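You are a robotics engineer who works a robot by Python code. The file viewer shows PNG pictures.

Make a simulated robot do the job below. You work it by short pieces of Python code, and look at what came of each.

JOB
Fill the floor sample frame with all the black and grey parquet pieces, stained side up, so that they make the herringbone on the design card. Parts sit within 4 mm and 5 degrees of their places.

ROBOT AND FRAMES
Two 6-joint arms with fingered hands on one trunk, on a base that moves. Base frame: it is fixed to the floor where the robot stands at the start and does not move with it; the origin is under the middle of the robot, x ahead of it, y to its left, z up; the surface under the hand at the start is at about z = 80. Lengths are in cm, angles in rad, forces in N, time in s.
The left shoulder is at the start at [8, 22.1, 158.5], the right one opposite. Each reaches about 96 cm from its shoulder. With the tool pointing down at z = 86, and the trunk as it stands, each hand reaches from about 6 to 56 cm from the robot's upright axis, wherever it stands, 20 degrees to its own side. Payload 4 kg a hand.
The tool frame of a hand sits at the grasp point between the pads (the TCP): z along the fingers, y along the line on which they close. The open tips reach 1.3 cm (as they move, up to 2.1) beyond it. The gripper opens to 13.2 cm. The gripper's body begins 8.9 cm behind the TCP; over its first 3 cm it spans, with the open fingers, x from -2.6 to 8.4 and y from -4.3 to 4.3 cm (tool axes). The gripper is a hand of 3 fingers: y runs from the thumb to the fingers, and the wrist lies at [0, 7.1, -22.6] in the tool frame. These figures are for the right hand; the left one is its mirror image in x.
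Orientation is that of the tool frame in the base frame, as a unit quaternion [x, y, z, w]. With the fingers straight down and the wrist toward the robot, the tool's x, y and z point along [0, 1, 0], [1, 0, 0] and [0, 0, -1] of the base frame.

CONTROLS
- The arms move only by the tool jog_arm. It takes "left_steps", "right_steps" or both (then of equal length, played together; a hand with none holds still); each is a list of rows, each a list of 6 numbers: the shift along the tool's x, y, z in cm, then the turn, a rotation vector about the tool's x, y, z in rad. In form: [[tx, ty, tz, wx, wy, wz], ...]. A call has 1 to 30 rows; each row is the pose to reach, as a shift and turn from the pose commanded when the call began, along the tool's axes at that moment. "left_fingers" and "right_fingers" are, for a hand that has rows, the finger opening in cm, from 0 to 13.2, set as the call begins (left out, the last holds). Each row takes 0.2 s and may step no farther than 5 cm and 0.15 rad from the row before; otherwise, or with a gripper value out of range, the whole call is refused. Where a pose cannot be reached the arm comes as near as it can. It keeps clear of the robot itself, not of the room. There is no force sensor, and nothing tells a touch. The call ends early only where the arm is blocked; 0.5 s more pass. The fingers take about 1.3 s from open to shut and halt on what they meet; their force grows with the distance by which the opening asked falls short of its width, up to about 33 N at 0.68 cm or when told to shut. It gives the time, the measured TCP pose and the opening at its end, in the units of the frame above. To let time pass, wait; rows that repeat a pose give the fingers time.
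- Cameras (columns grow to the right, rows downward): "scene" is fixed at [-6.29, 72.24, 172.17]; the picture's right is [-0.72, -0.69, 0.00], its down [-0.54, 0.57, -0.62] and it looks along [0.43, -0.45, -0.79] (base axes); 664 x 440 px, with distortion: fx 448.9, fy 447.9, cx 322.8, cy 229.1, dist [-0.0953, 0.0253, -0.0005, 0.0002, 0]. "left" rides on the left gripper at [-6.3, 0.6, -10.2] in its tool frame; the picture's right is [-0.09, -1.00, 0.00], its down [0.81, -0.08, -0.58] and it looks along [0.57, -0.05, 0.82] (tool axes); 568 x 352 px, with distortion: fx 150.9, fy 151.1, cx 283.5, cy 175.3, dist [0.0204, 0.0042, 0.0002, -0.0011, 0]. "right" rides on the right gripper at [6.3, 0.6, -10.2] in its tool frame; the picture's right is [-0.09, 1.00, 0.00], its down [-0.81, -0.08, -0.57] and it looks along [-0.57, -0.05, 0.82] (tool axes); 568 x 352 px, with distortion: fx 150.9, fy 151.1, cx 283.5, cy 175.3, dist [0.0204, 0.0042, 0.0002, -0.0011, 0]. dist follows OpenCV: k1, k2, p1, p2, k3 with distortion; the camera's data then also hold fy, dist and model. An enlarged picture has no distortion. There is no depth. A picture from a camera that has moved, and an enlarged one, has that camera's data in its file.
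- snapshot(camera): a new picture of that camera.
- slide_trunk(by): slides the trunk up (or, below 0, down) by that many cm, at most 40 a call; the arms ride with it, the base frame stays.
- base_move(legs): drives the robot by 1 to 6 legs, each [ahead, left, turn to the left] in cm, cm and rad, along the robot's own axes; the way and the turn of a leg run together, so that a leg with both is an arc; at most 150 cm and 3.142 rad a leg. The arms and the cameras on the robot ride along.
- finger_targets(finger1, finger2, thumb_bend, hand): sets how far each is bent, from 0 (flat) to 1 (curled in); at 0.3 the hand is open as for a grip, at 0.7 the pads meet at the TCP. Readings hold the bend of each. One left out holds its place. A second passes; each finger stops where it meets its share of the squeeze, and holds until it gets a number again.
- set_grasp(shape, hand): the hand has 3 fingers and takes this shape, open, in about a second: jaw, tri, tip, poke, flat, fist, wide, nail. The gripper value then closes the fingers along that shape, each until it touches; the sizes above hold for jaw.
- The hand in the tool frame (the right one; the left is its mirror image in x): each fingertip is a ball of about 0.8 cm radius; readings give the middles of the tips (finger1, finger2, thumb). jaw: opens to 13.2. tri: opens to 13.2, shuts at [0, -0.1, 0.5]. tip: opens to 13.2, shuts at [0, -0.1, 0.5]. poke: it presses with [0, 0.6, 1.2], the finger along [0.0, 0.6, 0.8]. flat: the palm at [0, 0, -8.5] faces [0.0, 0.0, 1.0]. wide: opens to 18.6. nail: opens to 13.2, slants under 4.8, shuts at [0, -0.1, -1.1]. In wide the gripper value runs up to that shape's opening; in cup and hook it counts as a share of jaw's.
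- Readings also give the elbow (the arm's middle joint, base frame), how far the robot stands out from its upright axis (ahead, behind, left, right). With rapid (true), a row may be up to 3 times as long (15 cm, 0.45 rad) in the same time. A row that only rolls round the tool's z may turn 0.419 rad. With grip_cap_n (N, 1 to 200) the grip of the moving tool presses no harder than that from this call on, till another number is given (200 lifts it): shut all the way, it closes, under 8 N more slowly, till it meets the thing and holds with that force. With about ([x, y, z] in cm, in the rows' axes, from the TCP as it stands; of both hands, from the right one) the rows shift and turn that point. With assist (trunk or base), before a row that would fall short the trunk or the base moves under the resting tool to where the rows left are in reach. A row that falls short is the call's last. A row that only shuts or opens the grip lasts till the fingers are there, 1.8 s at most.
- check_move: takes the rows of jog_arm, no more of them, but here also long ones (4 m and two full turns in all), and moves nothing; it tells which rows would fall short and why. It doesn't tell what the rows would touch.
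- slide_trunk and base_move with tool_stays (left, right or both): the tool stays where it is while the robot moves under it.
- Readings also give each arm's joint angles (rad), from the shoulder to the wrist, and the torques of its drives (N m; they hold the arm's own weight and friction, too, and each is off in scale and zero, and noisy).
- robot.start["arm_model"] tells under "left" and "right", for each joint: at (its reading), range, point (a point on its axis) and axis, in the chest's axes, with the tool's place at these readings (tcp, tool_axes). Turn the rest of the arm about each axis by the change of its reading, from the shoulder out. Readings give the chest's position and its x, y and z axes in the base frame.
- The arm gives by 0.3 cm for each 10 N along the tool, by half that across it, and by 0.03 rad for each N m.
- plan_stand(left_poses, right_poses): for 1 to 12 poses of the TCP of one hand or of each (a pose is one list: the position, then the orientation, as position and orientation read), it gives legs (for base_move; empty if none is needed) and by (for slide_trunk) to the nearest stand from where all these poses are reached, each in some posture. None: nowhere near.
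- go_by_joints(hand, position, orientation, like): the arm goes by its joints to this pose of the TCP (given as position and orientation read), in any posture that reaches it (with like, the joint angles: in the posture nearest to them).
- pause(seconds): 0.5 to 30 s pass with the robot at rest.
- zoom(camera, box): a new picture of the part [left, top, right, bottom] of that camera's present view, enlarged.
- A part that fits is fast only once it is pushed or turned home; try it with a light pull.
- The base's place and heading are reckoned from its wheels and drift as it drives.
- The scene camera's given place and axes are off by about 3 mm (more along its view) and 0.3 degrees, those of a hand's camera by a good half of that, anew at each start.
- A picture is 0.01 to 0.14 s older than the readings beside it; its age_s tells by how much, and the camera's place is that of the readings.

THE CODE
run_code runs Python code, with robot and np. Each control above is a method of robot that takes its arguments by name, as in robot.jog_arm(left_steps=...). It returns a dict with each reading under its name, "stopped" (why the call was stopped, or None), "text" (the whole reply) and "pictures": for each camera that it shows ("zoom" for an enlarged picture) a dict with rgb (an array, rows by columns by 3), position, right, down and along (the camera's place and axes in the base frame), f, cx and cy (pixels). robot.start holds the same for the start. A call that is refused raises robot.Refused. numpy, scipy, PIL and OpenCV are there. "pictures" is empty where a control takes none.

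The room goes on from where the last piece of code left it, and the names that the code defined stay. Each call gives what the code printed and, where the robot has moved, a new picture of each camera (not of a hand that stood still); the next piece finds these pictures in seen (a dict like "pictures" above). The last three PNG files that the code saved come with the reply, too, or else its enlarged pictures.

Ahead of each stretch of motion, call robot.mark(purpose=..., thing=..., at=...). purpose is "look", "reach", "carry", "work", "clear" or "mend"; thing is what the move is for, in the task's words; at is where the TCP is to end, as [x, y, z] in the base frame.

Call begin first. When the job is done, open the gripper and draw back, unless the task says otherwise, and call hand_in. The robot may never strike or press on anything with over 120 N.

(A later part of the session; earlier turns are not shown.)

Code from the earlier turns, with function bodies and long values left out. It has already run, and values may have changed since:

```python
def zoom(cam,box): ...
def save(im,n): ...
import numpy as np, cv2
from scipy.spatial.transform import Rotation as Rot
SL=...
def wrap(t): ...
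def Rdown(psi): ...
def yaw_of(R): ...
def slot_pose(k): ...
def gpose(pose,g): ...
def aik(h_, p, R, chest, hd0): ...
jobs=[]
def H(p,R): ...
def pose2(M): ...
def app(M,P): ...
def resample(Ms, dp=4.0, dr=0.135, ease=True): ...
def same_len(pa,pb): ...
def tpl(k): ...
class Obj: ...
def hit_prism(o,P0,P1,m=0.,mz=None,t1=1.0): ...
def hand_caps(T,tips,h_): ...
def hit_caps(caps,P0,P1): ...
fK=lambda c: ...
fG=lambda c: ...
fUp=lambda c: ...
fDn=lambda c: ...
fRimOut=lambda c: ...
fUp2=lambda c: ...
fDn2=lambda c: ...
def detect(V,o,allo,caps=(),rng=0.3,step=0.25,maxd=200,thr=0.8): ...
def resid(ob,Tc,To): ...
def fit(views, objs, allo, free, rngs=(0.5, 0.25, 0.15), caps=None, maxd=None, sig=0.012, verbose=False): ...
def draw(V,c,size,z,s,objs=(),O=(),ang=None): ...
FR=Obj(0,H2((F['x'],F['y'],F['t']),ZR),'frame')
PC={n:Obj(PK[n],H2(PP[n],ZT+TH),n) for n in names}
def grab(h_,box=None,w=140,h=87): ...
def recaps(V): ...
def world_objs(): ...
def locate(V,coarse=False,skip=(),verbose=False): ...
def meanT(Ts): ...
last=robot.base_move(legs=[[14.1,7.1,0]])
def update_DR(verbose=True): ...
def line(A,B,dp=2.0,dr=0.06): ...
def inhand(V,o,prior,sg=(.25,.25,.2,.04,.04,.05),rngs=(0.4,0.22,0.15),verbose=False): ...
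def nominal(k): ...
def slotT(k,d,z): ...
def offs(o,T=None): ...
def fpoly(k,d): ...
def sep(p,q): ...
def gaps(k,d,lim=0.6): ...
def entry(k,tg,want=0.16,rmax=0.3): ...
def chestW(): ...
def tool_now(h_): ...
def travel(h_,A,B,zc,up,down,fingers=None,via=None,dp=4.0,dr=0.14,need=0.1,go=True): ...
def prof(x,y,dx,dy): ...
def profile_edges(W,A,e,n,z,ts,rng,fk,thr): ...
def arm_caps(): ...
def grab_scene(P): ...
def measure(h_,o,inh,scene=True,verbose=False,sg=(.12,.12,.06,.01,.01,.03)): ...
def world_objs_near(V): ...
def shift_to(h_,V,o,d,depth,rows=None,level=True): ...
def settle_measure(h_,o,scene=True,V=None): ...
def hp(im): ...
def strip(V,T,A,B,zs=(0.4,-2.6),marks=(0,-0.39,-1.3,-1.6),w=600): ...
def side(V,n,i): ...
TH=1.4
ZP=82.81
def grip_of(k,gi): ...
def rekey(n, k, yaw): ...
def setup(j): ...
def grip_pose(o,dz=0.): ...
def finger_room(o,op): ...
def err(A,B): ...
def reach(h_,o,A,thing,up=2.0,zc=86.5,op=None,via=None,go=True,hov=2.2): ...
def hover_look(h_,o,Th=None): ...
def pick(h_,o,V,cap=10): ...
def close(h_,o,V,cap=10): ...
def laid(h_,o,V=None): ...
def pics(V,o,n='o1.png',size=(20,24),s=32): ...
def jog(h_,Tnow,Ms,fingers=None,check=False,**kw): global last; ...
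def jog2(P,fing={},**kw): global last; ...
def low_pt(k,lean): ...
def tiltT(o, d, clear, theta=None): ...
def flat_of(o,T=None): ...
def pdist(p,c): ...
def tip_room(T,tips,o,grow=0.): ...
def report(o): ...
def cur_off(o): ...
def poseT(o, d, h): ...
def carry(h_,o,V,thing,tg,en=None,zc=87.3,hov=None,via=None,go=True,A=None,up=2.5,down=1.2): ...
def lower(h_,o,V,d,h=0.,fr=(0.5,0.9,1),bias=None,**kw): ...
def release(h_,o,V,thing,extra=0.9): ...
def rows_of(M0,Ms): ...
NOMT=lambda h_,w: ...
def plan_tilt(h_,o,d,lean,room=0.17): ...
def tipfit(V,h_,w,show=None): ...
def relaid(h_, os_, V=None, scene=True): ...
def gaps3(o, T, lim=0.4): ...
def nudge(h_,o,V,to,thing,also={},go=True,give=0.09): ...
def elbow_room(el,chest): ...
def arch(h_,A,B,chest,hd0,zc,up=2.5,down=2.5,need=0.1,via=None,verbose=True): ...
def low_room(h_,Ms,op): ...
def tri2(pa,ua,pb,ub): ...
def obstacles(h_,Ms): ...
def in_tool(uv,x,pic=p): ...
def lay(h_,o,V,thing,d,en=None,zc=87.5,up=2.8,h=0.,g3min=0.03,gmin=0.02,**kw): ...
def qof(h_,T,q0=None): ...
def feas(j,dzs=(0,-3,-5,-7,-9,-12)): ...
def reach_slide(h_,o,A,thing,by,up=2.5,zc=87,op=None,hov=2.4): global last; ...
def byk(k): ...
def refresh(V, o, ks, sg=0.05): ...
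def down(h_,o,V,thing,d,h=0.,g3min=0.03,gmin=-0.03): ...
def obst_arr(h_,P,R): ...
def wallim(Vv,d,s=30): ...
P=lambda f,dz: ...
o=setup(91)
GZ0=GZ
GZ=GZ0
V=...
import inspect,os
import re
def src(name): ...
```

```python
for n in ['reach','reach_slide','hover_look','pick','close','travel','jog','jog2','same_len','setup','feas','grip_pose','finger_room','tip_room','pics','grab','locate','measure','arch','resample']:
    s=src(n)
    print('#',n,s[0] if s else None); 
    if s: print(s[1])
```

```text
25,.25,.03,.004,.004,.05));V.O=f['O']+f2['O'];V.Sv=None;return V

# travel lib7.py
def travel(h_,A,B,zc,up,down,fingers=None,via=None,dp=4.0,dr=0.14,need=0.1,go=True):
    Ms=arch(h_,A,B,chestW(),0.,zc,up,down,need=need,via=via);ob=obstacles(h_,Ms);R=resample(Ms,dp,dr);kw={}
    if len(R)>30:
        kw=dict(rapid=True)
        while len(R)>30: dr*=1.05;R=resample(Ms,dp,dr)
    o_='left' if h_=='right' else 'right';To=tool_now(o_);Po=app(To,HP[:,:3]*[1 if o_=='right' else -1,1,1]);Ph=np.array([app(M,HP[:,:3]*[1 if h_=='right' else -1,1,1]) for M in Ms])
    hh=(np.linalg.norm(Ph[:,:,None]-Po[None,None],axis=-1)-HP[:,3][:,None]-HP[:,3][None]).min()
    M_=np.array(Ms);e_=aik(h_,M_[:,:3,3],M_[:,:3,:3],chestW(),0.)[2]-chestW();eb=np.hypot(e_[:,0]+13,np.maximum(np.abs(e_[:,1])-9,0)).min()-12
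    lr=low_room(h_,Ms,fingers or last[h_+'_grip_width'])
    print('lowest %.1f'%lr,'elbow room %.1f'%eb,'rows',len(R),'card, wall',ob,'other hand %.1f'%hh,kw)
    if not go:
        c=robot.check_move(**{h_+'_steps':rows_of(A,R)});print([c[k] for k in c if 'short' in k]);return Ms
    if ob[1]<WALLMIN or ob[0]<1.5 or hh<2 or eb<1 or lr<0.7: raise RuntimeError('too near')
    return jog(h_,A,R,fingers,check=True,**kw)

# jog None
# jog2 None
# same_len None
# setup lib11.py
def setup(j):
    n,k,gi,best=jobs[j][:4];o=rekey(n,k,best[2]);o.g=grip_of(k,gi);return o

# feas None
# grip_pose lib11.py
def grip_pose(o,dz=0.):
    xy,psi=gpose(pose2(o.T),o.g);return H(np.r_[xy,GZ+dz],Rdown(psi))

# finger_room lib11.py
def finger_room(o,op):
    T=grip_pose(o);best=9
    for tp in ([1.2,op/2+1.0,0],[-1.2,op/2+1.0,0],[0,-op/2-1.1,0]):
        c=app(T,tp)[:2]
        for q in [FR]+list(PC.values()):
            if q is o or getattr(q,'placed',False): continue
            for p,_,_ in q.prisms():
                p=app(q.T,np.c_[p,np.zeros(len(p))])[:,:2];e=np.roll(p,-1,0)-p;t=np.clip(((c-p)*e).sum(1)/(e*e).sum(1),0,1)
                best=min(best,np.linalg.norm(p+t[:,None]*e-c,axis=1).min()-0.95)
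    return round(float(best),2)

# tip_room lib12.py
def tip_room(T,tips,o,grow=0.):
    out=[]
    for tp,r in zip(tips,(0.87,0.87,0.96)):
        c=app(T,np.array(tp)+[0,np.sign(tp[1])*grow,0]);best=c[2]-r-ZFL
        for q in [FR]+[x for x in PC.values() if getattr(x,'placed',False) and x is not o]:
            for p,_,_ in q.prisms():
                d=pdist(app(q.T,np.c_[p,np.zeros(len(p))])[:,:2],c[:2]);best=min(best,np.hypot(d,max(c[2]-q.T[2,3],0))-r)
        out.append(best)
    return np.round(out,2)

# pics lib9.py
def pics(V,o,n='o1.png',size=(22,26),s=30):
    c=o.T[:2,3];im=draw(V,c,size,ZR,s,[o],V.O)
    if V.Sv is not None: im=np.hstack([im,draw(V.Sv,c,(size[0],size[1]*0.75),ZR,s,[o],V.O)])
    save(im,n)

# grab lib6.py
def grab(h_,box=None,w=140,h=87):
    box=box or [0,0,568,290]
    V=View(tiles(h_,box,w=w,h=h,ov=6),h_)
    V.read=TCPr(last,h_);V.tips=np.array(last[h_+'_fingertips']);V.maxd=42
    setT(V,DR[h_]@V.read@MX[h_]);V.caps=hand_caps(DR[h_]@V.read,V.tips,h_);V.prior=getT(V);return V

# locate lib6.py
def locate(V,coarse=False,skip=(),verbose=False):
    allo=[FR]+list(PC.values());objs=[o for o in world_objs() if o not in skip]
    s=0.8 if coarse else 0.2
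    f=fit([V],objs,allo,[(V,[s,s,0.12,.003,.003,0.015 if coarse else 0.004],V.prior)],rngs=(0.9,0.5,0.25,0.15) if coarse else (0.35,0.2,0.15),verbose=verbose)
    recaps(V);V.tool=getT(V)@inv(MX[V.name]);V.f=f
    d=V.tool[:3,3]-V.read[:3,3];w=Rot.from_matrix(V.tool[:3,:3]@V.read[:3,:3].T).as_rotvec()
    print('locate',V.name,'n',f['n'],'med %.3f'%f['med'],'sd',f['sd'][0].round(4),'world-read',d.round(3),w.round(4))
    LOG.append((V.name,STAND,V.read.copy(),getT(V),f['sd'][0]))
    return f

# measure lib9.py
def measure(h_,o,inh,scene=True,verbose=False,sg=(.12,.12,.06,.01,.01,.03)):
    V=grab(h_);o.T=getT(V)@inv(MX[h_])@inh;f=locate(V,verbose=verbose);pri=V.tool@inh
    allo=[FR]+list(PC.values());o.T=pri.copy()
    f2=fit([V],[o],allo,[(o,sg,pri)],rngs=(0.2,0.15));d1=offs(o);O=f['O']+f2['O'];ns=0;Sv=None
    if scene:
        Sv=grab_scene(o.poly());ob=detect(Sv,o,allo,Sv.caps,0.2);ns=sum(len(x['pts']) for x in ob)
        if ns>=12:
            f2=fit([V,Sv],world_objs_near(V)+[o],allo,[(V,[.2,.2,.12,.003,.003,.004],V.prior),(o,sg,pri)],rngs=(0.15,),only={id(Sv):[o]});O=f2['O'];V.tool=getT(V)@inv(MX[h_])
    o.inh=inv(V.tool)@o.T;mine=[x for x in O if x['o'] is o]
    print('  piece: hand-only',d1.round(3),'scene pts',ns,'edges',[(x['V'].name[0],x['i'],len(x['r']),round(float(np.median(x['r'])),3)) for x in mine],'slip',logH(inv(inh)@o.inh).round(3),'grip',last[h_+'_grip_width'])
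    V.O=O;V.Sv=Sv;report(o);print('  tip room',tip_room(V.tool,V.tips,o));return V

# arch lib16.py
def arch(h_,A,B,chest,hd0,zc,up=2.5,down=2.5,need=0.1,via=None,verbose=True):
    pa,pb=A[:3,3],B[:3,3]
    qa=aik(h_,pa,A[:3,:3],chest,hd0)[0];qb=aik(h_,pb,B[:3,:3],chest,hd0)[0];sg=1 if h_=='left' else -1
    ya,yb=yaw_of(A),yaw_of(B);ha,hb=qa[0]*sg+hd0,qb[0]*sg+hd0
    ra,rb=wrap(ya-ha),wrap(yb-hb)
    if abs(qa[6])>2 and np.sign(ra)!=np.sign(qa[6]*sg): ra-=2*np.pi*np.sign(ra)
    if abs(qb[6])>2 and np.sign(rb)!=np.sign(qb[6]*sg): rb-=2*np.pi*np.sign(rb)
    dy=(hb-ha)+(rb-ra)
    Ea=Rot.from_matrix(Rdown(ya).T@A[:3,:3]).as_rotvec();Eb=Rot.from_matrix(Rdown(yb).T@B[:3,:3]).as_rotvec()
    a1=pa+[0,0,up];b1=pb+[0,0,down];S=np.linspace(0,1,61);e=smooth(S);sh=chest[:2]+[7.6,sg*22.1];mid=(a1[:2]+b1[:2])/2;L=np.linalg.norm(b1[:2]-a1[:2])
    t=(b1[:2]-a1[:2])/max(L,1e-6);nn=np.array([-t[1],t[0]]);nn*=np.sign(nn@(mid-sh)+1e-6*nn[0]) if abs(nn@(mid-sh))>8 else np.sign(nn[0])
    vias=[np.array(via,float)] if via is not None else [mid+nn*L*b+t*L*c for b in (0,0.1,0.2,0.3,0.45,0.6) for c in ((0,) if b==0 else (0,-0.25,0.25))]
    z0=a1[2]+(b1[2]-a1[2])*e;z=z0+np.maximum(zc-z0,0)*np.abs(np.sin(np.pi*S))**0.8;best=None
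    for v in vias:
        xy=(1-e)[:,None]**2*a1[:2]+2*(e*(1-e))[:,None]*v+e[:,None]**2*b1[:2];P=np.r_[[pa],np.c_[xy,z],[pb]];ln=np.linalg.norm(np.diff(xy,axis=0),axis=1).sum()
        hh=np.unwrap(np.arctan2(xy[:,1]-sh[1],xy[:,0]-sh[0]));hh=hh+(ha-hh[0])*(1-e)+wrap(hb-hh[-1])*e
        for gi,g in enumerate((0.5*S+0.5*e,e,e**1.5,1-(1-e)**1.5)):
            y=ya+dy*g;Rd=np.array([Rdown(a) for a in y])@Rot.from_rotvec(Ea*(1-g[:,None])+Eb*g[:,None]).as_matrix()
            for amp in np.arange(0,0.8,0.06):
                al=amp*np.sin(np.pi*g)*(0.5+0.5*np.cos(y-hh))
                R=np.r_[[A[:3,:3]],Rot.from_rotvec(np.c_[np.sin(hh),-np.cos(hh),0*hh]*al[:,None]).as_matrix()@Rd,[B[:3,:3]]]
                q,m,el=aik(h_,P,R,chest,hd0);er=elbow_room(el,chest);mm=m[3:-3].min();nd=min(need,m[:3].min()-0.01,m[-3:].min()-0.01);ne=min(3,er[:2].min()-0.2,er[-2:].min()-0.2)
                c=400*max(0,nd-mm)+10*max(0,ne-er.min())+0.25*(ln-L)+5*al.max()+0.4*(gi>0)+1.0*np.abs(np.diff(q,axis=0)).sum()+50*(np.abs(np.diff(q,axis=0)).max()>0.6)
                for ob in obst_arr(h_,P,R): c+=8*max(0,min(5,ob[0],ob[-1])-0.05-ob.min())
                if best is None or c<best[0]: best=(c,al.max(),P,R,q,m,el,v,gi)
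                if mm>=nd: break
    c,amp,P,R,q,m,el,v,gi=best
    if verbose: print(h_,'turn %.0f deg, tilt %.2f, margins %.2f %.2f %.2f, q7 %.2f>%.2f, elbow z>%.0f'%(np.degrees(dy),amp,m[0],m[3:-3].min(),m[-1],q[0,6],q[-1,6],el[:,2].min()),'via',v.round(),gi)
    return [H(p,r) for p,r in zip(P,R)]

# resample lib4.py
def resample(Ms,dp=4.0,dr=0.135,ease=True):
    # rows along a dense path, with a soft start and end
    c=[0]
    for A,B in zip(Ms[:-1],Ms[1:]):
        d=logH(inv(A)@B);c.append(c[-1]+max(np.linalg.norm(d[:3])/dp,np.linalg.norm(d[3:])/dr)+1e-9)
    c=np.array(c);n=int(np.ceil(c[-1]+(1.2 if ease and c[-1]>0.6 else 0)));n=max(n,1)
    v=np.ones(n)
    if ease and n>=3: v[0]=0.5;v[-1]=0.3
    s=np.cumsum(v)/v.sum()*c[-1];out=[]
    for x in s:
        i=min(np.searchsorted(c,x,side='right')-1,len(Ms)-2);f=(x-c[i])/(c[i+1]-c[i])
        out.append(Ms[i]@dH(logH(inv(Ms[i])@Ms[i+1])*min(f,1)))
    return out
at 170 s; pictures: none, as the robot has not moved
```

```python
for n in ['reach','reach_slide','hover_look','pick','close','obstacles','obst_arr','low_room','tiltT','flat_of']:
    s=src(n)
    print('#',n,s[0] if s else None); 
    if s: print(s[1])
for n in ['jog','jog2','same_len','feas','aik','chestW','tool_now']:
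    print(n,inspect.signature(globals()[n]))
print({k:(np.round(v,2).tolist() if not isinstance(v,dict) else v) for k,v in SL.items()} if isinstance(SL,dict) else SL)
```

```text
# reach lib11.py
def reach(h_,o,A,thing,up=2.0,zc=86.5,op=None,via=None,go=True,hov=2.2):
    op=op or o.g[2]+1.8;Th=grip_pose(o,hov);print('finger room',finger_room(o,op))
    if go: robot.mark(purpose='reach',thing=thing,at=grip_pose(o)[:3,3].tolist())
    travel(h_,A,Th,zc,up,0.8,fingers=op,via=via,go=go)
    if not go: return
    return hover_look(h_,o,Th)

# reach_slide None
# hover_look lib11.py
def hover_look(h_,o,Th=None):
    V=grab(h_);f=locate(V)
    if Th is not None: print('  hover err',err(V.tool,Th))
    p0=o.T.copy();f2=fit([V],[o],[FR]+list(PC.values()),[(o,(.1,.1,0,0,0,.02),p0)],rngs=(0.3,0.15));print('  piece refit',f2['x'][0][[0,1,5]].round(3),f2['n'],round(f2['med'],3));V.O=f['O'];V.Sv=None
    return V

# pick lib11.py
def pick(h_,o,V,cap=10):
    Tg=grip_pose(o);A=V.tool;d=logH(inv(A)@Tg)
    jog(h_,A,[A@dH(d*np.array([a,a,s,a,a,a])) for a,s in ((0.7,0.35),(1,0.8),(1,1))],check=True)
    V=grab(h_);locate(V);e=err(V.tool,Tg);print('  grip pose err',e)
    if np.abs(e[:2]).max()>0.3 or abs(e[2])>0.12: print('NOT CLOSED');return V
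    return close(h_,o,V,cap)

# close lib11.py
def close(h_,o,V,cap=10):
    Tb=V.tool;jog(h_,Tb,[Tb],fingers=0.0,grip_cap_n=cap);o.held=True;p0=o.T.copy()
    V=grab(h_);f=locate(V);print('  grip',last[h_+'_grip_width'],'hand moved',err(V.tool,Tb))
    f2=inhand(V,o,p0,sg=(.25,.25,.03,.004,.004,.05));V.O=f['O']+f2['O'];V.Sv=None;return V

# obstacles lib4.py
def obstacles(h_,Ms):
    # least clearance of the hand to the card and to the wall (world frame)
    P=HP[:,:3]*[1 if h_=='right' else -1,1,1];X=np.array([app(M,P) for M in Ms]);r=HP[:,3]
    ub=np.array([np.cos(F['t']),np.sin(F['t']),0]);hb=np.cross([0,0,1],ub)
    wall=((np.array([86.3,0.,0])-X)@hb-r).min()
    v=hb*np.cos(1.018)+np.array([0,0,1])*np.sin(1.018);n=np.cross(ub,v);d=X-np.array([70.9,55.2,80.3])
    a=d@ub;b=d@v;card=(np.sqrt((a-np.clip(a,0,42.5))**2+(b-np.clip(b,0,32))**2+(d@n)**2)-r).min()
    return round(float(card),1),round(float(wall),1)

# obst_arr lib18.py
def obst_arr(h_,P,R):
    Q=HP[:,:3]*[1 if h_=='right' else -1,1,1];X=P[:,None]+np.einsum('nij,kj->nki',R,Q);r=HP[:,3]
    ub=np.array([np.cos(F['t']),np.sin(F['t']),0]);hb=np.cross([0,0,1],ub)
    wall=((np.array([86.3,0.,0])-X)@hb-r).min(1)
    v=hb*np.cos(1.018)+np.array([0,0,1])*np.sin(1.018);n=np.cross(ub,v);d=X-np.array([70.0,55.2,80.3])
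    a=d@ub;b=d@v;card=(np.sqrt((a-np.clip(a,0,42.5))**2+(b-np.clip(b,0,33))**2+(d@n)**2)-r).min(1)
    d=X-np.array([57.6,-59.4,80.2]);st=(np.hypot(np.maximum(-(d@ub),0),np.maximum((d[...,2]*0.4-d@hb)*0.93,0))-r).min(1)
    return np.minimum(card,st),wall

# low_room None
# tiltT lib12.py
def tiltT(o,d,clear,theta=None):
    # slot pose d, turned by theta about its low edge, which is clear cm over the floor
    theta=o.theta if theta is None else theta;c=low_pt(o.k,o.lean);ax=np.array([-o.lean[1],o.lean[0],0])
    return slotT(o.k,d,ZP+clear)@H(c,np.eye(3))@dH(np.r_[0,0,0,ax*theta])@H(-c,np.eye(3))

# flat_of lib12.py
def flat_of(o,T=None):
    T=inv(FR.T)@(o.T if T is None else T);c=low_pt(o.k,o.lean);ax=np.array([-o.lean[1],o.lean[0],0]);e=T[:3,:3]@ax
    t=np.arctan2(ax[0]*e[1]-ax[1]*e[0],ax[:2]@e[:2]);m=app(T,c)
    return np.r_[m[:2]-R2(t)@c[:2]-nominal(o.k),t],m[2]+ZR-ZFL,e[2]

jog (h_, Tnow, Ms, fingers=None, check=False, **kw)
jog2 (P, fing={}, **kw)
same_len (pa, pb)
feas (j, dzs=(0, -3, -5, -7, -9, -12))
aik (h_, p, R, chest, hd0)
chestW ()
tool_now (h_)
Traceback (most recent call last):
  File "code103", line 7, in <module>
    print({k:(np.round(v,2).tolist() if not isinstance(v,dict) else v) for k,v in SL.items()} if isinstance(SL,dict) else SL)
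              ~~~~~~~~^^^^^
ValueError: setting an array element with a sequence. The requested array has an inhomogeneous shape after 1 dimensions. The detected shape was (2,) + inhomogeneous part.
at 170 s; pictures: none, as the robot has not moved
```

```python
pics(V,o)
s=robot.snapshot(camera='scene')
from PIL import Image
Image.fromarray(s['pictures']['scene']['rgb']).resize((1328,880)).save('scene.png')
print(o.name,o.k,offs(o),gaps(11,[-0.05,-0.06,0]),o.depth,o.theta)
print(last.keys())
```

```text
R7 11 [-0.05935022  0.13679833 -0.00898859] {'b': 0.143, 10: 0.096} 0.08 0
dict_keys(['stopped', 'text', 't', 'left_position', 'left_orientation', 'left_grip_width', 'left_shape', 'left_bend', 'left_fingertips', 'left_joint angles', 'left_joint torques', 'left_elbow', 'right_position', 'right_orientation', 'right_grip_width', 'right_shape', 'right_bend', 'right_fingertips', 'right_joint angles', 'right_joint torques', 'right_elbow', "right joints allow a turn about the tool's z of", 'trunk travel left (down, up)', 'robot x, y, heading', 'stands out', 'chest position', 'chest axes', 'pictures'])
at 170 s; pictures: o1.png, scene.png
```

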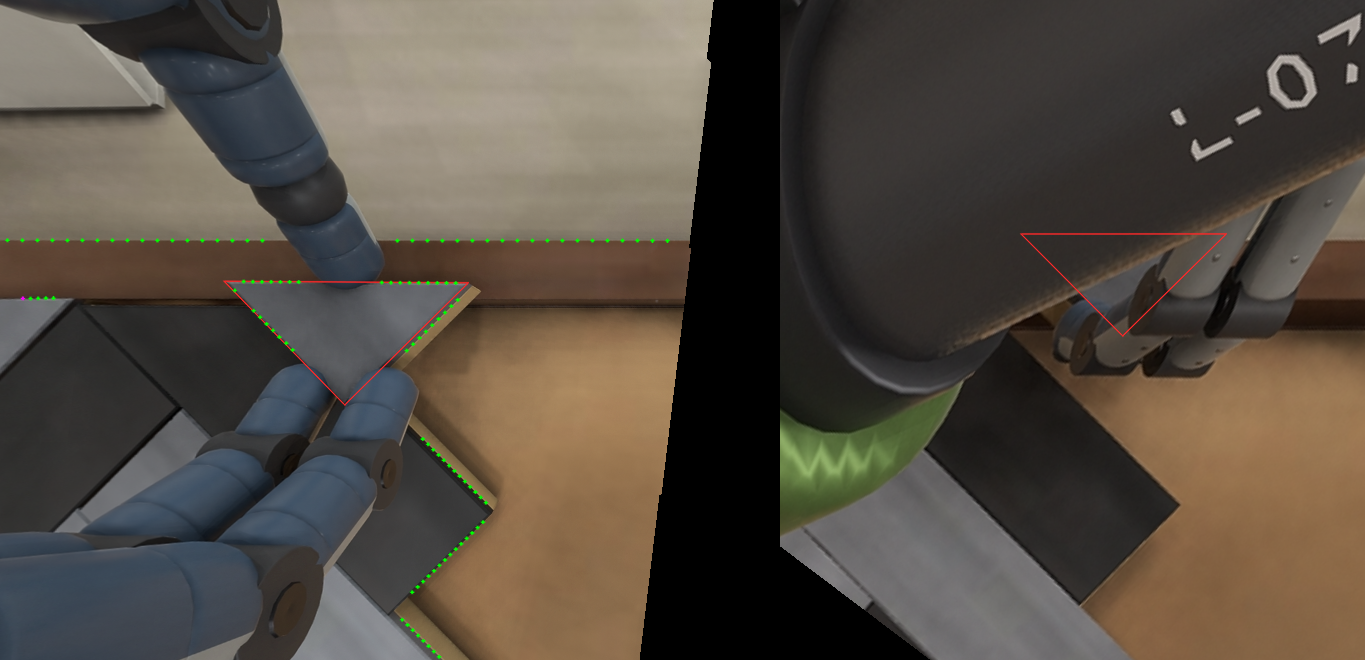

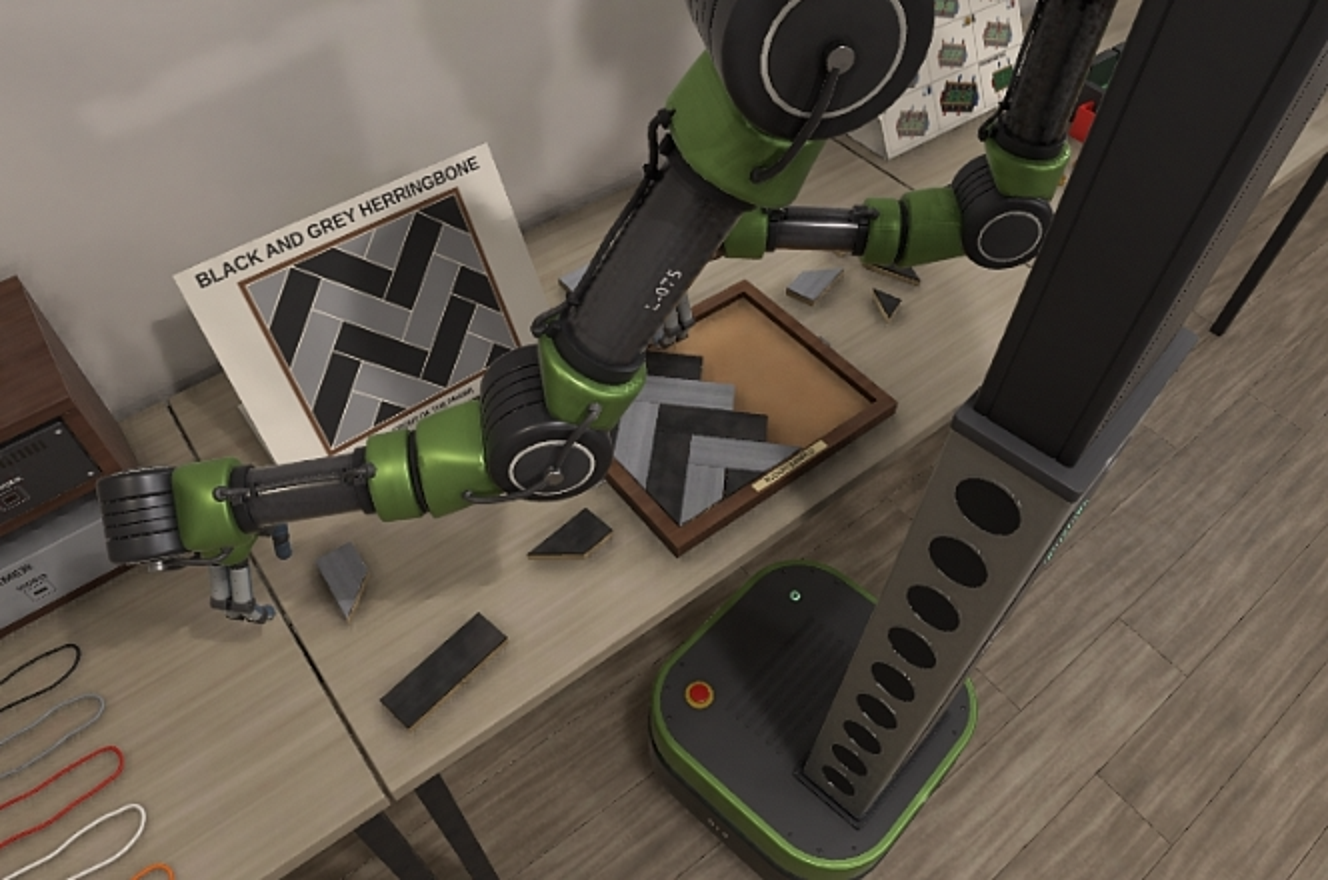

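```python
o.depth=0.16
V=lower('right',o,V,[-0.05,-0.01,0],h=0.)
print(gaps3(o,o.T));pics(V,o)
```

```text
locate right n 366 med 0.007 sd [0.0089 0.0083 0.0059 0.0003 0.0003 0.0003] world-read [-0.095  0.092  0.04 ] [ 0.0002 -0.0009 -0.0006]
  piece: hand-only [-0.112  0.026 -0.001] scene pts 0 edges [('r', 0, 9, 0.003), ('r', 1, 9, 0.001), ('r', 2, 16, 0.001)] slip [ 0.002 -0.     0.006 -0.     0.     0.   ] grip 2.28
  offset [-0.112  0.026 -0.001] tilt [-0.0016 -0.0003] bottom over laid tops [-0.15 -0.14 -0.15] gaps {'b': 0.055, 10: 0.115}
  tip room [0.75 0.24 0.61]
  asked [-0.147  0.01  -1.021 -0.002 -0.011 -0.009] err [ 0.047  0.058  0.008 -0.     0.001 -0.001] torq [-0.36, 7.47, 1.16, 7.26, -0.75, 0.48, -0.1]
{10: 0.114}
at 171 s; pictures: scene, right, o1.png
```

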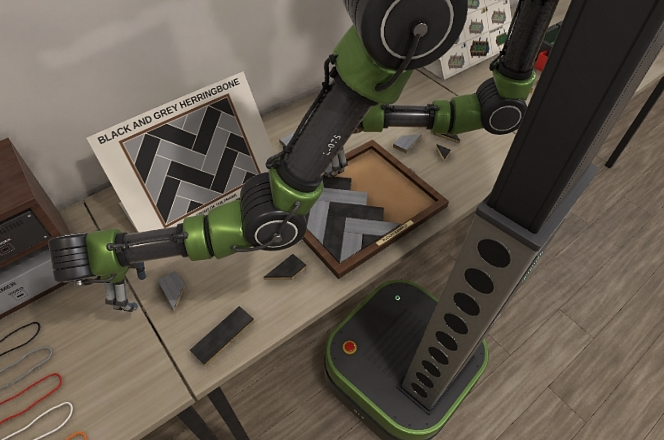

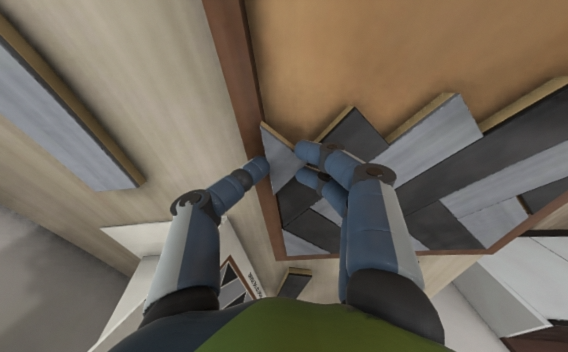

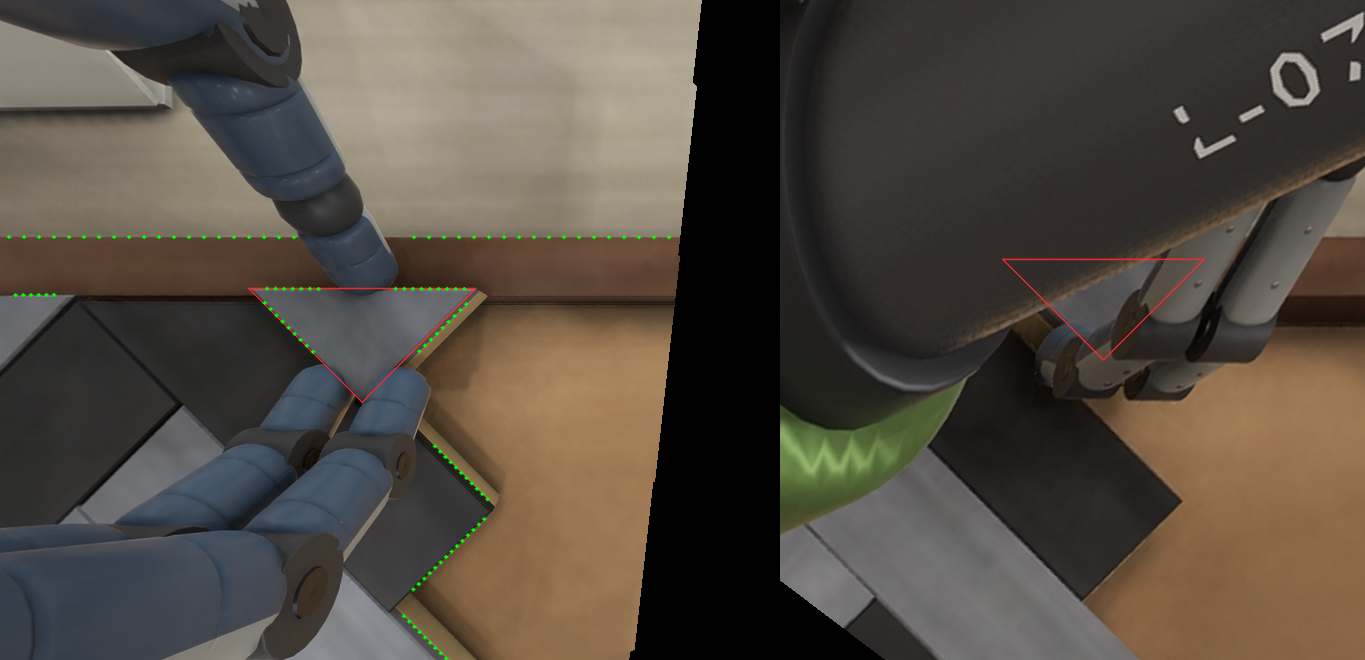

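```python
V=lower('right',o,V,[-0.09,-0.04,0],h=-0.03,fr=(1,))
g=gaps(o.k,offs(o));print(g)
if g['b']>0.085 and g[10]>0.035:
    V=release('right',o,V,'small grey triangle')
pics(V,o)
```

```text
locate right n 360 med 0.006 sd [0.0089 0.0083 0.0059 0.0003 0.0003 0.0003] world-read [0.073 0.092 0.045] [ 0.0004 -0.0013  0.0007]
  piece: hand-only [-0.112 -0.087 -0.001] scene pts 0 edges [('r', 0, 9, 0.002), ('r', 1, 9, 0.0), ('r', 2, 16, 0.0)] slip [ 0.001 -0.     0.002 -0.    -0.    -0.   ] grip 2.28
  offset [-0.112 -0.087 -0.001] tilt [-0.0014 -0.0001] bottom over laid tops [-0.24 -0.24 -0.24] gaps {'b': 0.168, 10: 0.036}
  tip room [0.62 0.14 0.51]
  asked [-0.07  -0.011 -0.044  0.002 -0.    -0.001] err [-0.042  0.031 -0.051  0.     0.001 -0.001] torq [-0.82, 6.51, 1.23, 7.75, -0.82, 0.38, -0.1]
{'b': 0.168, 10: 0.036}
locate right n 362 med 0.007 sd [0.0089 0.0084 0.0059 0.0003 0.0003 0.0003] world-read [0.072 0.093 0.048] [ 0.0005 -0.0011 -0.0006]
  free fit: top [-0.01 -0.03 -0.04] sd z [0.147 0.029 0.027]
  laid R7 11 sd [0.008 0.018 0.005] edges [('r', 1, 13, 0.0), ('r', 2, 24, 0.0)]
  offset [ 0.109 -0.086 -0.032] gaps {'b': 0.064, 10: 0.165}
  shift on release [ 0.221  0.001 -0.031]
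at 173 s; pictures: scene, right, o1.png
```

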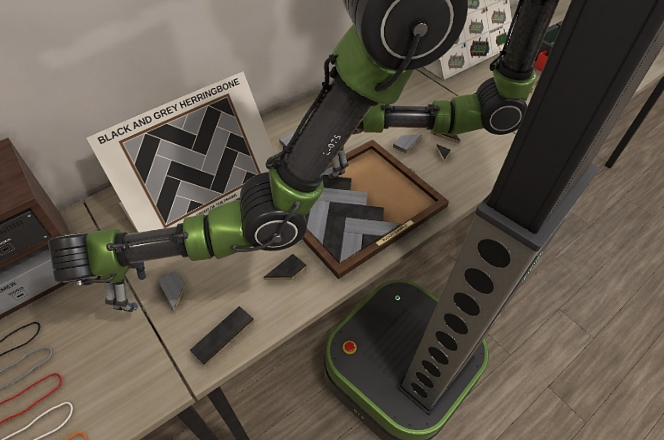

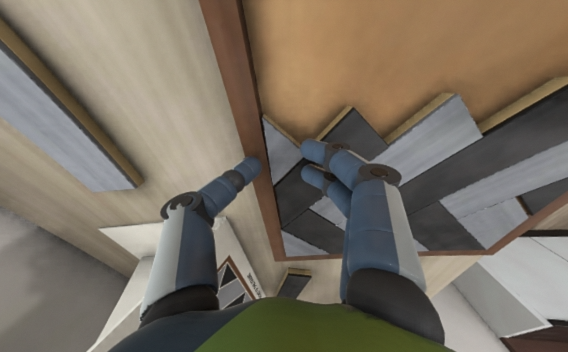

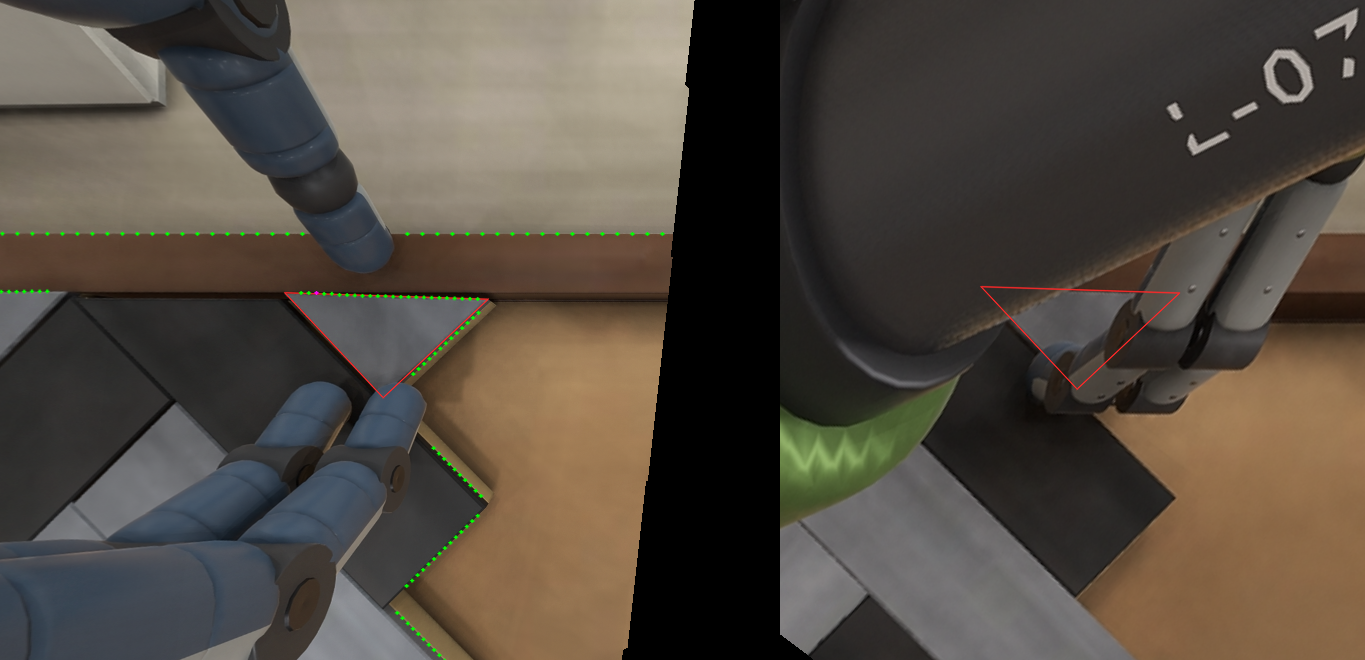

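```python
import cv2
def planview(n='plan.png',s=9):
    W_,H_=int(150*s),int(80*s);im=np.full((H_,W_,3),235,np.uint8)
    px=lambda p:np.c_[(80-np.atleast_2d(p)[:,1])*s,(90-np.atleast_2d(p)[:,0])*s].astype(np.int32)
    for k in range(1,22):
        p=app(FR.T,np.c_[fpoly(k,np.zeros(3)),np.zeros(len(tpl(k)))]);cv2.polylines(im,[px(p)],True,(0,0,200),1);cv2.putText(im,str(k),tuple(px(p.mean(0))[0]-[8,-4]),0,0.45,(0,0,200),1)
    for n_,q in PC.items():
        p=q.poly()
        if getattr(q,'placed',False): cv2.polylines(im,[px(p)],True,(0,150,0),1)
        else: cv2.polylines(im,[px(p)],True,(0,0,0),2);cv2.putText(im,n_,tuple(px(p.mean(0))[0]-[8,-4]),0,0.5,(200,0,0),2)
    for h_ in ('left','right'):
        c=px(tool_now(h_)[:3,3])[0];cv2.circle(im,tuple(c),6,(255,0,255),2)
    cv2.circle(im,tuple(px(chestW())[0]),10,(255,100,0),2)
    Image.fromarray(im).save(n)
planview()
print(chestW())
rem=[n for n,q in PC.items() if not getattr(q,'placed',False)]
for n in rem: print(n,PC[n].k,pose2(PC[n].T))
for j,J in enumerate(jobs):
    if J[0] in rem and J[1]>=12: print(j,J[0],J[1],J[2],[np.round(x,2).tolist() if not isinstance(x,str) else x for x in J[3][:3]])
print(jobs[14])
```

```text
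[ 14.04484321   7.05610377 149.10538758]
L1 8 [60.98287251 38.44155175 -1.26855303]
L2 5 [55.49212666 57.9091163  -0.98518797]
L4 19 [39.79017283 35.19161519  2.34258292]
L5 8 [37.58888507 57.05323563 -0.74992661]
R2 9 [71.82196806 -1.75596358 -0.94358824]
R5 5 [ 76.50729375 -33.32673792  -2.60016747]
R9 5 [ 50.10682014 -34.50562533   0.71888249]
R11 5 [ 46.76649296 -21.55158322   0.90203781]
R12 21 [ 40.13090062 -33.8277134   -2.10338311]
R13 6 [ 36.09356212 -25.84178203   2.54857496]
4 L1 13 0 [60.98, 38.44, -2.84]
5 L1 13 1 [60.98, 38.44, -2.84]
6 L1 13 0 [60.98, 38.44, 0.3]
7 L1 13 1 [60.98, 38.44, 0.3]
8 L1 15 0 [60.98, 38.44, -2.84]
9 L1 15 1 [60.98, 38.44, -2.84]
10 L1 15 0 [60.98, 38.44, 0.3]
11 L1 15 1 [60.98, 38.44, 0.3]
14 L2 12 0 [55.49, 57.91, 2.16]
15 L2 12 1 [55.49, 57.91, 2.16]
16 L2 16 0 [55.49, 57.91, -0.99]
17 L2 16 1 [55.49, 57.91, -0.99]
18 L2 18 0 [55.49, 57.91, -2.56]
19 L2 18 1 [55.49, 57.91, -2.56]
20 L2 20 0 [55.49, 57.91, -2.56]
21 L2 20 1 [55.49, 57.91, -2.56]
23 L4 19 0 [39.79, 35.19, 2.34]
24 L4 19 1 [39.79, 35.19, 2.34]
29 L5 13 0 [37.59, 57.05, -2.32]
30 L5 13 1 [37.59, 57.05, -2.32]
31 L5 13 0 [37.59, 57.05, 0.82]
32 L5 13 1 [37.59, 57.05, 0.82]
33 L5 15 0 [37.59, 57.05, -2.32]
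34 L5 15 1 [37.59, 57.05, -2.32]
35 L5 15 0 [37.59, 57.05, 0.82]
36 L5 15 1 [37.59, 57.05, 0.82]
53 R2 14 0 [71.82, -1.76, -2.51]
54 R2 14 1 [71.82, -1.76, -2.51]
55 R2 14 0 [71.82, -1.76, 0.63]
56 R2 14 1 [71.82, -1.76, 0.63]
75 R5 12 0 [76.51, -33.33, 0.54]
76 R5 12 1 [76.51, -33.33, 0.54]
77 R5 16 0 [76.51, -33.33, -2.6]
78 R5 16 1 [76.51, -33.33, -2.6]
79 R5 18 0 [76.51, -33.33, 2.11]
80 R5 18 1 [76.51, -33.33, 2.11]
81 R5 20 0 [76.51, -33.33, 2.11]
82 R5 20 1 [76.51, -33.33, 2.11]
104 R9 12 0 [50.11, -34.51, -2.42]
105 R9 12 1 [50.11, -34.51, -2.42]
106 R9 16 0 [50.11, -34.51, 0.72]
107 R9 16 1 [50.11, -34.51, 0.72]
108 R9 18 0 [50.11, -34.51, -0.85]
109 R9 18 1 [50.11, -34.51, -0.85]
110 R9 20 0 [50.11, -34.51, -0.85]
111 R9 20 1 [50.11, -34.51, -0.85]
118 R11 12 0 [46.77, -21.55, -2.24]
119 R11 12 1 [46.77, -21.55, -2.24]
120 R11 16 0 [46.77, -21.55, 0.9]
121 R11 16 1 [46.77, -21.55, 0.9]
122 R11 18 0 [46.77, -21.55, -0.67]
123 R11 18 1 [46.77, -21.55, -0.67]
124 R11 20 0 [46.77, -21.55, -0.67]
125 R11 20 1 [46.77, -21.55, -0.67]
126 R12 21 0 [40.13, -33.83, -2.1]
128 R13 17 0 [36.09, -25.84, 2.55]
('L2', 12, 0, array([55.49212666, 57.9091163 ,  2.15640468]), array([55.43919398, 57.64770901]), np.float64(4.512599172587972), array([52.02816321,  1.31759547]), np.float64(0.6274159849765246))
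at 173 s; pictures: plan.png
```

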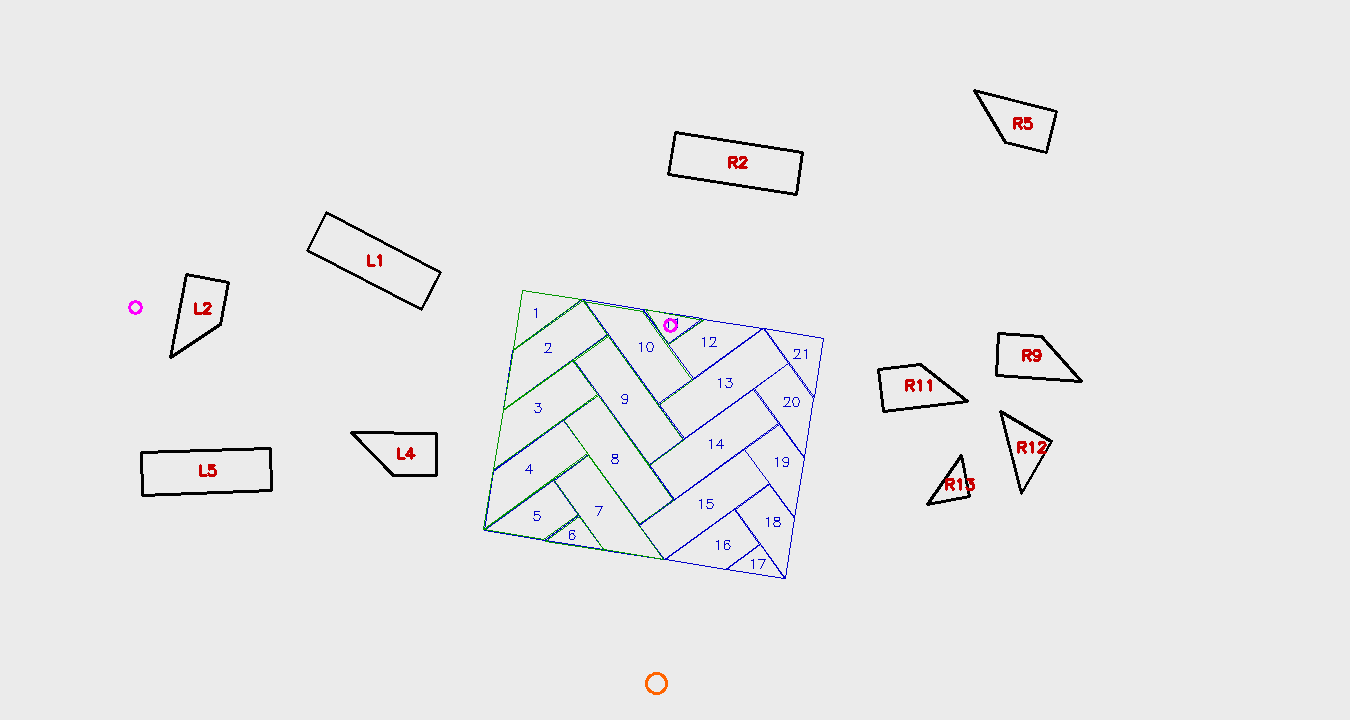

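```python
for j in (14,105,6,54,55,35,16,121,23,24):
    print(j,jobs[j][:3],np.degrees([jobs[j][5],jobs[j][7]]).round());r=feas(j);print(r)
for h_ in ('left','right'):
    T=tool_now(h_);print(h_,T[:3,3].round(1),np.degrees(yaw_of(T)).round(),last[h_+'_joint angles'],last[h_+'_grip_width'])
print(last['trunk travel left (down, up)'])
```

```text
14 ('L2', 12, 0) [259.  36.]
14 L2 12 0 -101 36 L   0.53/ 0.44  0.69/ 0.36  0.78/ 0.30  0.83/ 0.25  0.80/ 0.21  0.75/ 0.14 
                     R  -6.27/ 0.03 -5.66/-0.07 -5.28/-0.13 -4.91/-0.20 -4.56/-0.26 -4.06/-0.34
None
105 ('R9', 12, 1) [176. 216.]
105 R9 12 1 176 -144 L  -4.36/ 0.60 -3.76/ 0.59 -3.37/ 0.54 -3.00/ 0.49 -2.65/ 0.45 -2.15/ 0.38 
                     R   0.81/ 0.11  0.74/ 0.09  0.71/ 0.08  0.67/ 0.07  0.64/ 0.06  0.60/ 0.05
None
6 ('L1', 13, 0) [152.  36.]
6 L1 13 0 152 36 L   0.69/ 0.49  0.83/ 0.41  0.91/ 0.36  0.87/ 0.31  0.84/ 0.26  0.79/ 0.19 
                     R  -4.17/-0.00 -3.56/-0.10 -3.18/-0.16 -2.81/-0.22 -2.46/-0.28 -1.96/-0.36
None
54 ('R2', 14, 1) [171. 216.]
54 R2 14 1 171 -144 L  -1.16/ 0.48 -0.55/ 0.40 -0.02/ 0.36  0.20/ 0.31  0.34/ 0.26  0.44/ 0.20 
                     R   0.18/ 0.02  0.41/ 0.00  0.53/-0.01  0.51/-0.01  0.48/-0.02  0.44/-0.03
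None
55 ('R2', 14, 0) [171.  36.]
55 R2 14 0 171 36 L  -1.16/ 0.52 -0.55/ 0.45 -0.02/ 0.40  0.20/ 0.36  0.34/ 0.31  0.44/ 0.24 
                     R   0.18/-0.01  0.41/-0.10  0.53/-0.16  0.51/-0.22  0.48/-0.28  0.44/-0.36
None
35 ('L5', 15, 0) [182.  36.]
35 L5 15 0 -178 36 L   0.61/ 0.61  0.61/ 0.54  0.61/ 0.49  0.61/ 0.45  0.61/ 0.40  0.60/ 0.34 
                     R  -5.95/ 0.02 -5.34/-0.07 -4.96/-0.13 -4.59/-0.18 -4.24/-0.24 -3.74/-0.33
None
16 ('L2', 16, 0) [-101. -144.]
16 L2 16 0 -101 -144 L   0.53/ 0.30  0.69/ 0.22  0.78/ 0.17  0.83/ 0.12  0.80/ 0.07  0.75/ 0.00 
                     R  -6.27/ 0.51 -5.66/ 0.47 -5.28/ 0.45 -4.91/ 0.43 -4.56/ 0.41 -4.06/ 0.35
None
121 ('R11', 16, 1) [187.  36.]
121 R11 16 1 -173 36 L  -1.53/ 0.71 -0.92/ 0.65 -0.54/ 0.60 -0.02/ 0.56  0.19/ 0.51  0.39/ 0.45 
                     R   0.64/ 0.05  0.59/-0.03  0.55/-0.08  0.52/-0.14  0.49/-0.19  0.46/-0.28
None
23 ('L4', 19, 0) [179. -54.]
23 L4 19 0 179 -54 L   0.56/ 0.10  0.52/-0.01  0.50/-0.08  0.48/-0.15  0.46/-0.21  0.41/-0.30 
                     R  -0.80/ 0.36 -0.05/ 0.29  0.19/ 0.25  0.34/ 0.20  0.46/ 0.16  0.51/ 0.09
None
24 ('L4', 19, 1) [359. 126.]
24 L4 19 1 -1 126 L   0.06/ 0.21 -0.03/ 0.18 -0.09/ 0.16 -0.14/ 0.15 -0.20/ 0.14 -0.28/ 0.12 
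                     R  -1.82/ 0.55 -1.21/ 0.49 -0.83/ 0.44 -0.46/ 0.40  0.03/ 0.36  0.26/ 0.29
None
left [55.9 65.  88.6] 125.0 [0.949, 0.375, 0.0, 1.178, 0.667, -1.773, 1.299] 5.8
right [53.8  5.5 84.3] 170.0 [-0.721, -0.127, 0.0, 1.677, -0.592, -1.14, -2.108] 3.23
[-74.3, 9.7]
at 173 s; pictures: none, as the robot has not moved
```

```python
def marg(j,h_,ch):
    J=jobs[j];out=[]
    for xy,psi,z in ((J[4],J[5],GZ),(J[6],J[7],ZP+TH+0.3)):
        q,m,el=aik(h_,np.r_[xy,z],Rdown(psi),np.array(ch,float),0.);out.append((float(m),float(q[6]),float(elbow_room(el[None],np.array(ch,float))[0])))
    return out
for ch in ([12,-14,149],[12,-14,154],[12,-14,158],[14,7,149]):
    print(ch)
    for j in (77,78,79,80,81,82,106,107,108,109,110,111,120,121,122,123,124,125,126,128,23,24):
        s=''
        for h_ in ('left','right'):
            a,b=marg(j,h_,ch)
            if min(a[0],b[0])>0.04: s+=' %s m %.2f/%.2f q7 %.1f/%.1f er %.0f/%.0f'%(h_[0],a[0],b[0],a[1],b[1],a[2],b[2])
        if s: print('  ',j,jobs[j][:3],np.degrees([wrap(jobs[j][5]),wrap(jobs[j][7])]).round(),s)
```

```text
[12, -14, 149]
   77 ('R5', 16, 0) [ 166. -144.]  r m 0.37/0.42 q7 -2.6/-2.2 er 28/13
   79 ('R5', 18, 0) [166. -54.]  r m 0.37/0.67 q7 -2.6/1.8 er 28/13
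   81 ('R5', 20, 0) [166. -54.]  r m 0.37/0.45 q7 -2.6/1.6 er 28/14
   107 ('R9', 16, 1) [176.  36.]  l m 0.61/0.13 q7 -1.9/0.9 er 16/6
   109 ('R9', 18, 1) [176. 126.]  l m 0.61/0.10 q7 -1.9/2.9 er 16/17
   111 ('R9', 20, 1) [176. 126.]  l m 0.61/0.49 q7 -1.9/2.5 er 16/9 r m 0.08/0.21 q7 -2.9/-1.3 er 6/13
   120 ('R11', 16, 0) [   7. -144.]  l m 0.10/0.38 q7 0.9/-1.2 er 18/23
   121 ('R11', 16, 1) [-173.   36.]  l m 0.80/0.13 q7 -1.9/0.9 er 13/6
   123 ('R11', 18, 1) [-173.  126.]  l m 0.80/0.10 q7 -1.9/2.9 er 13/17
   125 ('R11', 20, 1) [-173.  126.]  l m 0.80/0.49 q7 -1.9/2.5 er 13/9 r m 0.50/0.21 q7 -2.5/-1.3 er 10/13
   126 ('R12', 21, 0) [-76. -54.]  r m 0.25/0.40 q7 1.1/1.5 er 3/16
   128 ('R13', 17, 0) [-124.   -9.]  r m 0.51/0.26 q7 2.2/1.3 er 7/12
   24 ('L4', 19, 1) [ -1. 126.]  l m 0.05/0.39 q7 -0.9/2.6 er 17/11
[12, -14, 154]
   77 ('R5', 16, 0) [ 166. -144.]  r m 0.21/0.42 q7 -2.5/-2.1 er 30/13
   79 ('R5', 18, 0) [166. -54.]  r m 0.21/0.78 q7 -2.5/1.7 er 30/13
   81 ('R5', 20, 0) [166. -54.]  r m 0.21/0.57 q7 -2.5/1.5 er 30/14
   107 ('R9', 16, 1) [176.  36.]  l m 0.34/0.24 q7 -1.8/0.9 er 17/6 r m 0.11/0.05 q7 -2.9/0.6 er 7/13
   109 ('R9', 18, 1) [176. 126.]  l m 0.34/0.13 q7 -1.8/2.9 er 17/16 r m 0.11/0.14 q7 -2.9/-0.9 er 7/11
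   111 ('R9', 20, 1) [176. 126.]  l m 0.34/0.57 q7 -1.8/2.4 er 17/9 r m 0.11/0.34 q7 -2.9/-1.2 er 7/13
   120 ('R11', 16, 0) [   7. -144.]  l m 0.25/0.48 q7 0.8/-1.1 er 19/22
   121 ('R11', 16, 1) [-173.   36.]  l m 0.86/0.24 q7 -1.8/0.9 er 13/6 r m 0.58/0.05 q7 -2.4/0.6 er 10/13
   123 ('R11', 18, 1) [-173.  126.]  l m 0.86/0.13 q7 -1.8/2.9 er 13/16 r m 0.58/0.14 q7 -2.4/-0.9 er 10/11
   125 ('R11', 20, 1) [-173.  126.]  l m 0.86/0.57 q7 -1.8/2.4 er 13/9 r m 0.58/0.34 q7 -2.4/-1.2 er 10/13
   126 ('R12', 21, 0) [-76. -54.]  r m 0.36/0.52 q7 1.0/1.4 er 4/17
   128 ('R13', 17, 0) [-124.   -9.]  l m 0.26/0.07 q7 -0.9/0.6 er 12/12 r m 0.57/0.37 q7 2.1/1.3 er 7/12
   24 ('L4', 19, 1) [ -1. 126.]  l m 0.19/0.46 q7 -0.8/2.5 er 18/10
[12, -14, 158]
   106 ('R9', 16, 0) [  -4. -144.]  r m 0.13/0.42 q7 0.1/-2.0 er 19/12
   107 ('R9', 16, 1) [176.  36.]  r m 0.15/0.18 q7 -2.9/0.6 er 8/13
   108 ('R9', 18, 0) [ -4. -54.]  r m 0.13/0.88 q7 0.1/1.7 er 19/12
   109 ('R9', 18, 1) [176. 126.]  r m 0.15/0.25 q7 -2.9/-0.8 er 8/11
   110 ('R9', 20, 0) [ -4. -54.]  r m 0.13/0.67 q7 0.1/1.4 er 19/15
   111 ('R9', 20, 1) [176. 126.]  r m 0.15/0.44 q7 -2.9/-1.1 er 8/14
   120 ('R11', 16, 0) [   7. -144.]  l m 0.27/0.56 q7 0.7/-1.1 er 21/21 r m 0.16/0.42 q7 0.3/-2.0 er 17/12
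   121 ('R11', 16, 1) [-173.   36.]  l m 0.67/0.33 q7 -1.7/0.8 er 13/6 r m 0.67/0.18 q7 -2.3/0.6 er 11/13
   122 ('R11', 18, 0) [  7. -54.]  r m 0.16/0.88 q7 0.3/1.7 er 17/12
   123 ('R11', 18, 1) [-173.  126.]  l m 0.67/0.17 q7 -1.7/2.8 er 13/15 r m 0.67/0.25 q7 -2.3/-0.8 er 11/11
   124 ('R11', 20, 0) [  7. -54.]  l m 0.27/0.06 q7 0.7/-0.3 er 21/15 r m 0.16/0.67 q7 0.3/1.4 er 17/15
   125 ('R11', 20, 1) [-173.  126.]  l m 0.67/0.64 q7 -1.7/2.4 er 13/9 r m 0.67/0.44 q7 -2.3/-1.1 er 11/14
   126 ('R12', 21, 0) [-76. -54.]  r m 0.46/0.62 q7 1.0/1.3 er 6/18
   128 ('R13', 17, 0) [-124.   -9.]  l m 0.39/0.18 q7 -0.8/0.6 er 12/12 r m 0.62/0.47 q7 2.0/1.2 er 7/12
   24 ('L4', 19, 1) [ -1. 126.]  l m 0.31/0.53 q7 -0.7/2.5 er 20/10
[14, 7, 149]
   109 ('R9', 18, 1) [176. 126.]  r m 0.69/0.20 q7 2.3/-1.0 er 8/20
   111 ('R9', 20, 1) [176. 126.]  r m 0.69/0.50 q7 2.3/-1.6 er 8/10
   121 ('R11', 16, 1) [-173.   36.]  l m 0.20/0.54 q7 -1.5/1.7 er 17/13
   123 ('R11', 18, 1) [-173.  126.]  l m 0.20/0.39 q7 -1.5/-2.6 er 17/14 r m 0.55/0.20 q7 2.5/-1.0 er -0/20
   125 ('R11', 20, 1) [-173.  126.]  r m 0.55/0.50 q7 2.5/-1.6 er -0/10
   128 ('R13', 17, 0) [-124.   -9.]  r m 0.30/0.09 q7 1.1/0.9 er 2/13
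   23 ('L4', 19, 0) [179. -54.]  r m 0.43/0.18 q7 -1.6/1.1 er 13/5
at 173 s; pictures: none, as the robot has not moved
```

```python
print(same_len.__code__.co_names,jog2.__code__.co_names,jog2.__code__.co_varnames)
o=setup(14);print(o.g,finger_room(o,o.g[2]+1.8))
AL=tool_now('left');ThL=grip_pose(o,2.2)
MsL=travel('left',AL,ThL,87.5,0.0,0.8,fingers=o.g[2]+1.8,go=False)
AR=V.tool;PR=H([60,-27,90.],Rdown(np.radians(168)))
MsR=travel('right',AR,PR,89.5,2.5,0.0,go=False)
print(len(resample(MsL,4,.14)),len(resample(MsR,4,.14)))
```

```text
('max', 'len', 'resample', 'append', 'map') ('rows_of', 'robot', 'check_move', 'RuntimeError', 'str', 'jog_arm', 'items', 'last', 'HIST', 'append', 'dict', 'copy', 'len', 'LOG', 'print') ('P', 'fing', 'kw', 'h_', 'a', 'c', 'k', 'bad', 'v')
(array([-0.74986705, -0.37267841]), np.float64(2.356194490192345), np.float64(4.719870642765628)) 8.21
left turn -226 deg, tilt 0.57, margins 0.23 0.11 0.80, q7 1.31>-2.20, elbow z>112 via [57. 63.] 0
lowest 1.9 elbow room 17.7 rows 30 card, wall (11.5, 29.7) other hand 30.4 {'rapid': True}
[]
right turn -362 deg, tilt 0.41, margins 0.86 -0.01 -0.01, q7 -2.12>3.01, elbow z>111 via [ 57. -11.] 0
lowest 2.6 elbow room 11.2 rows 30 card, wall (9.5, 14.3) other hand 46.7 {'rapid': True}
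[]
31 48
at 173 s; pictures: scene
```

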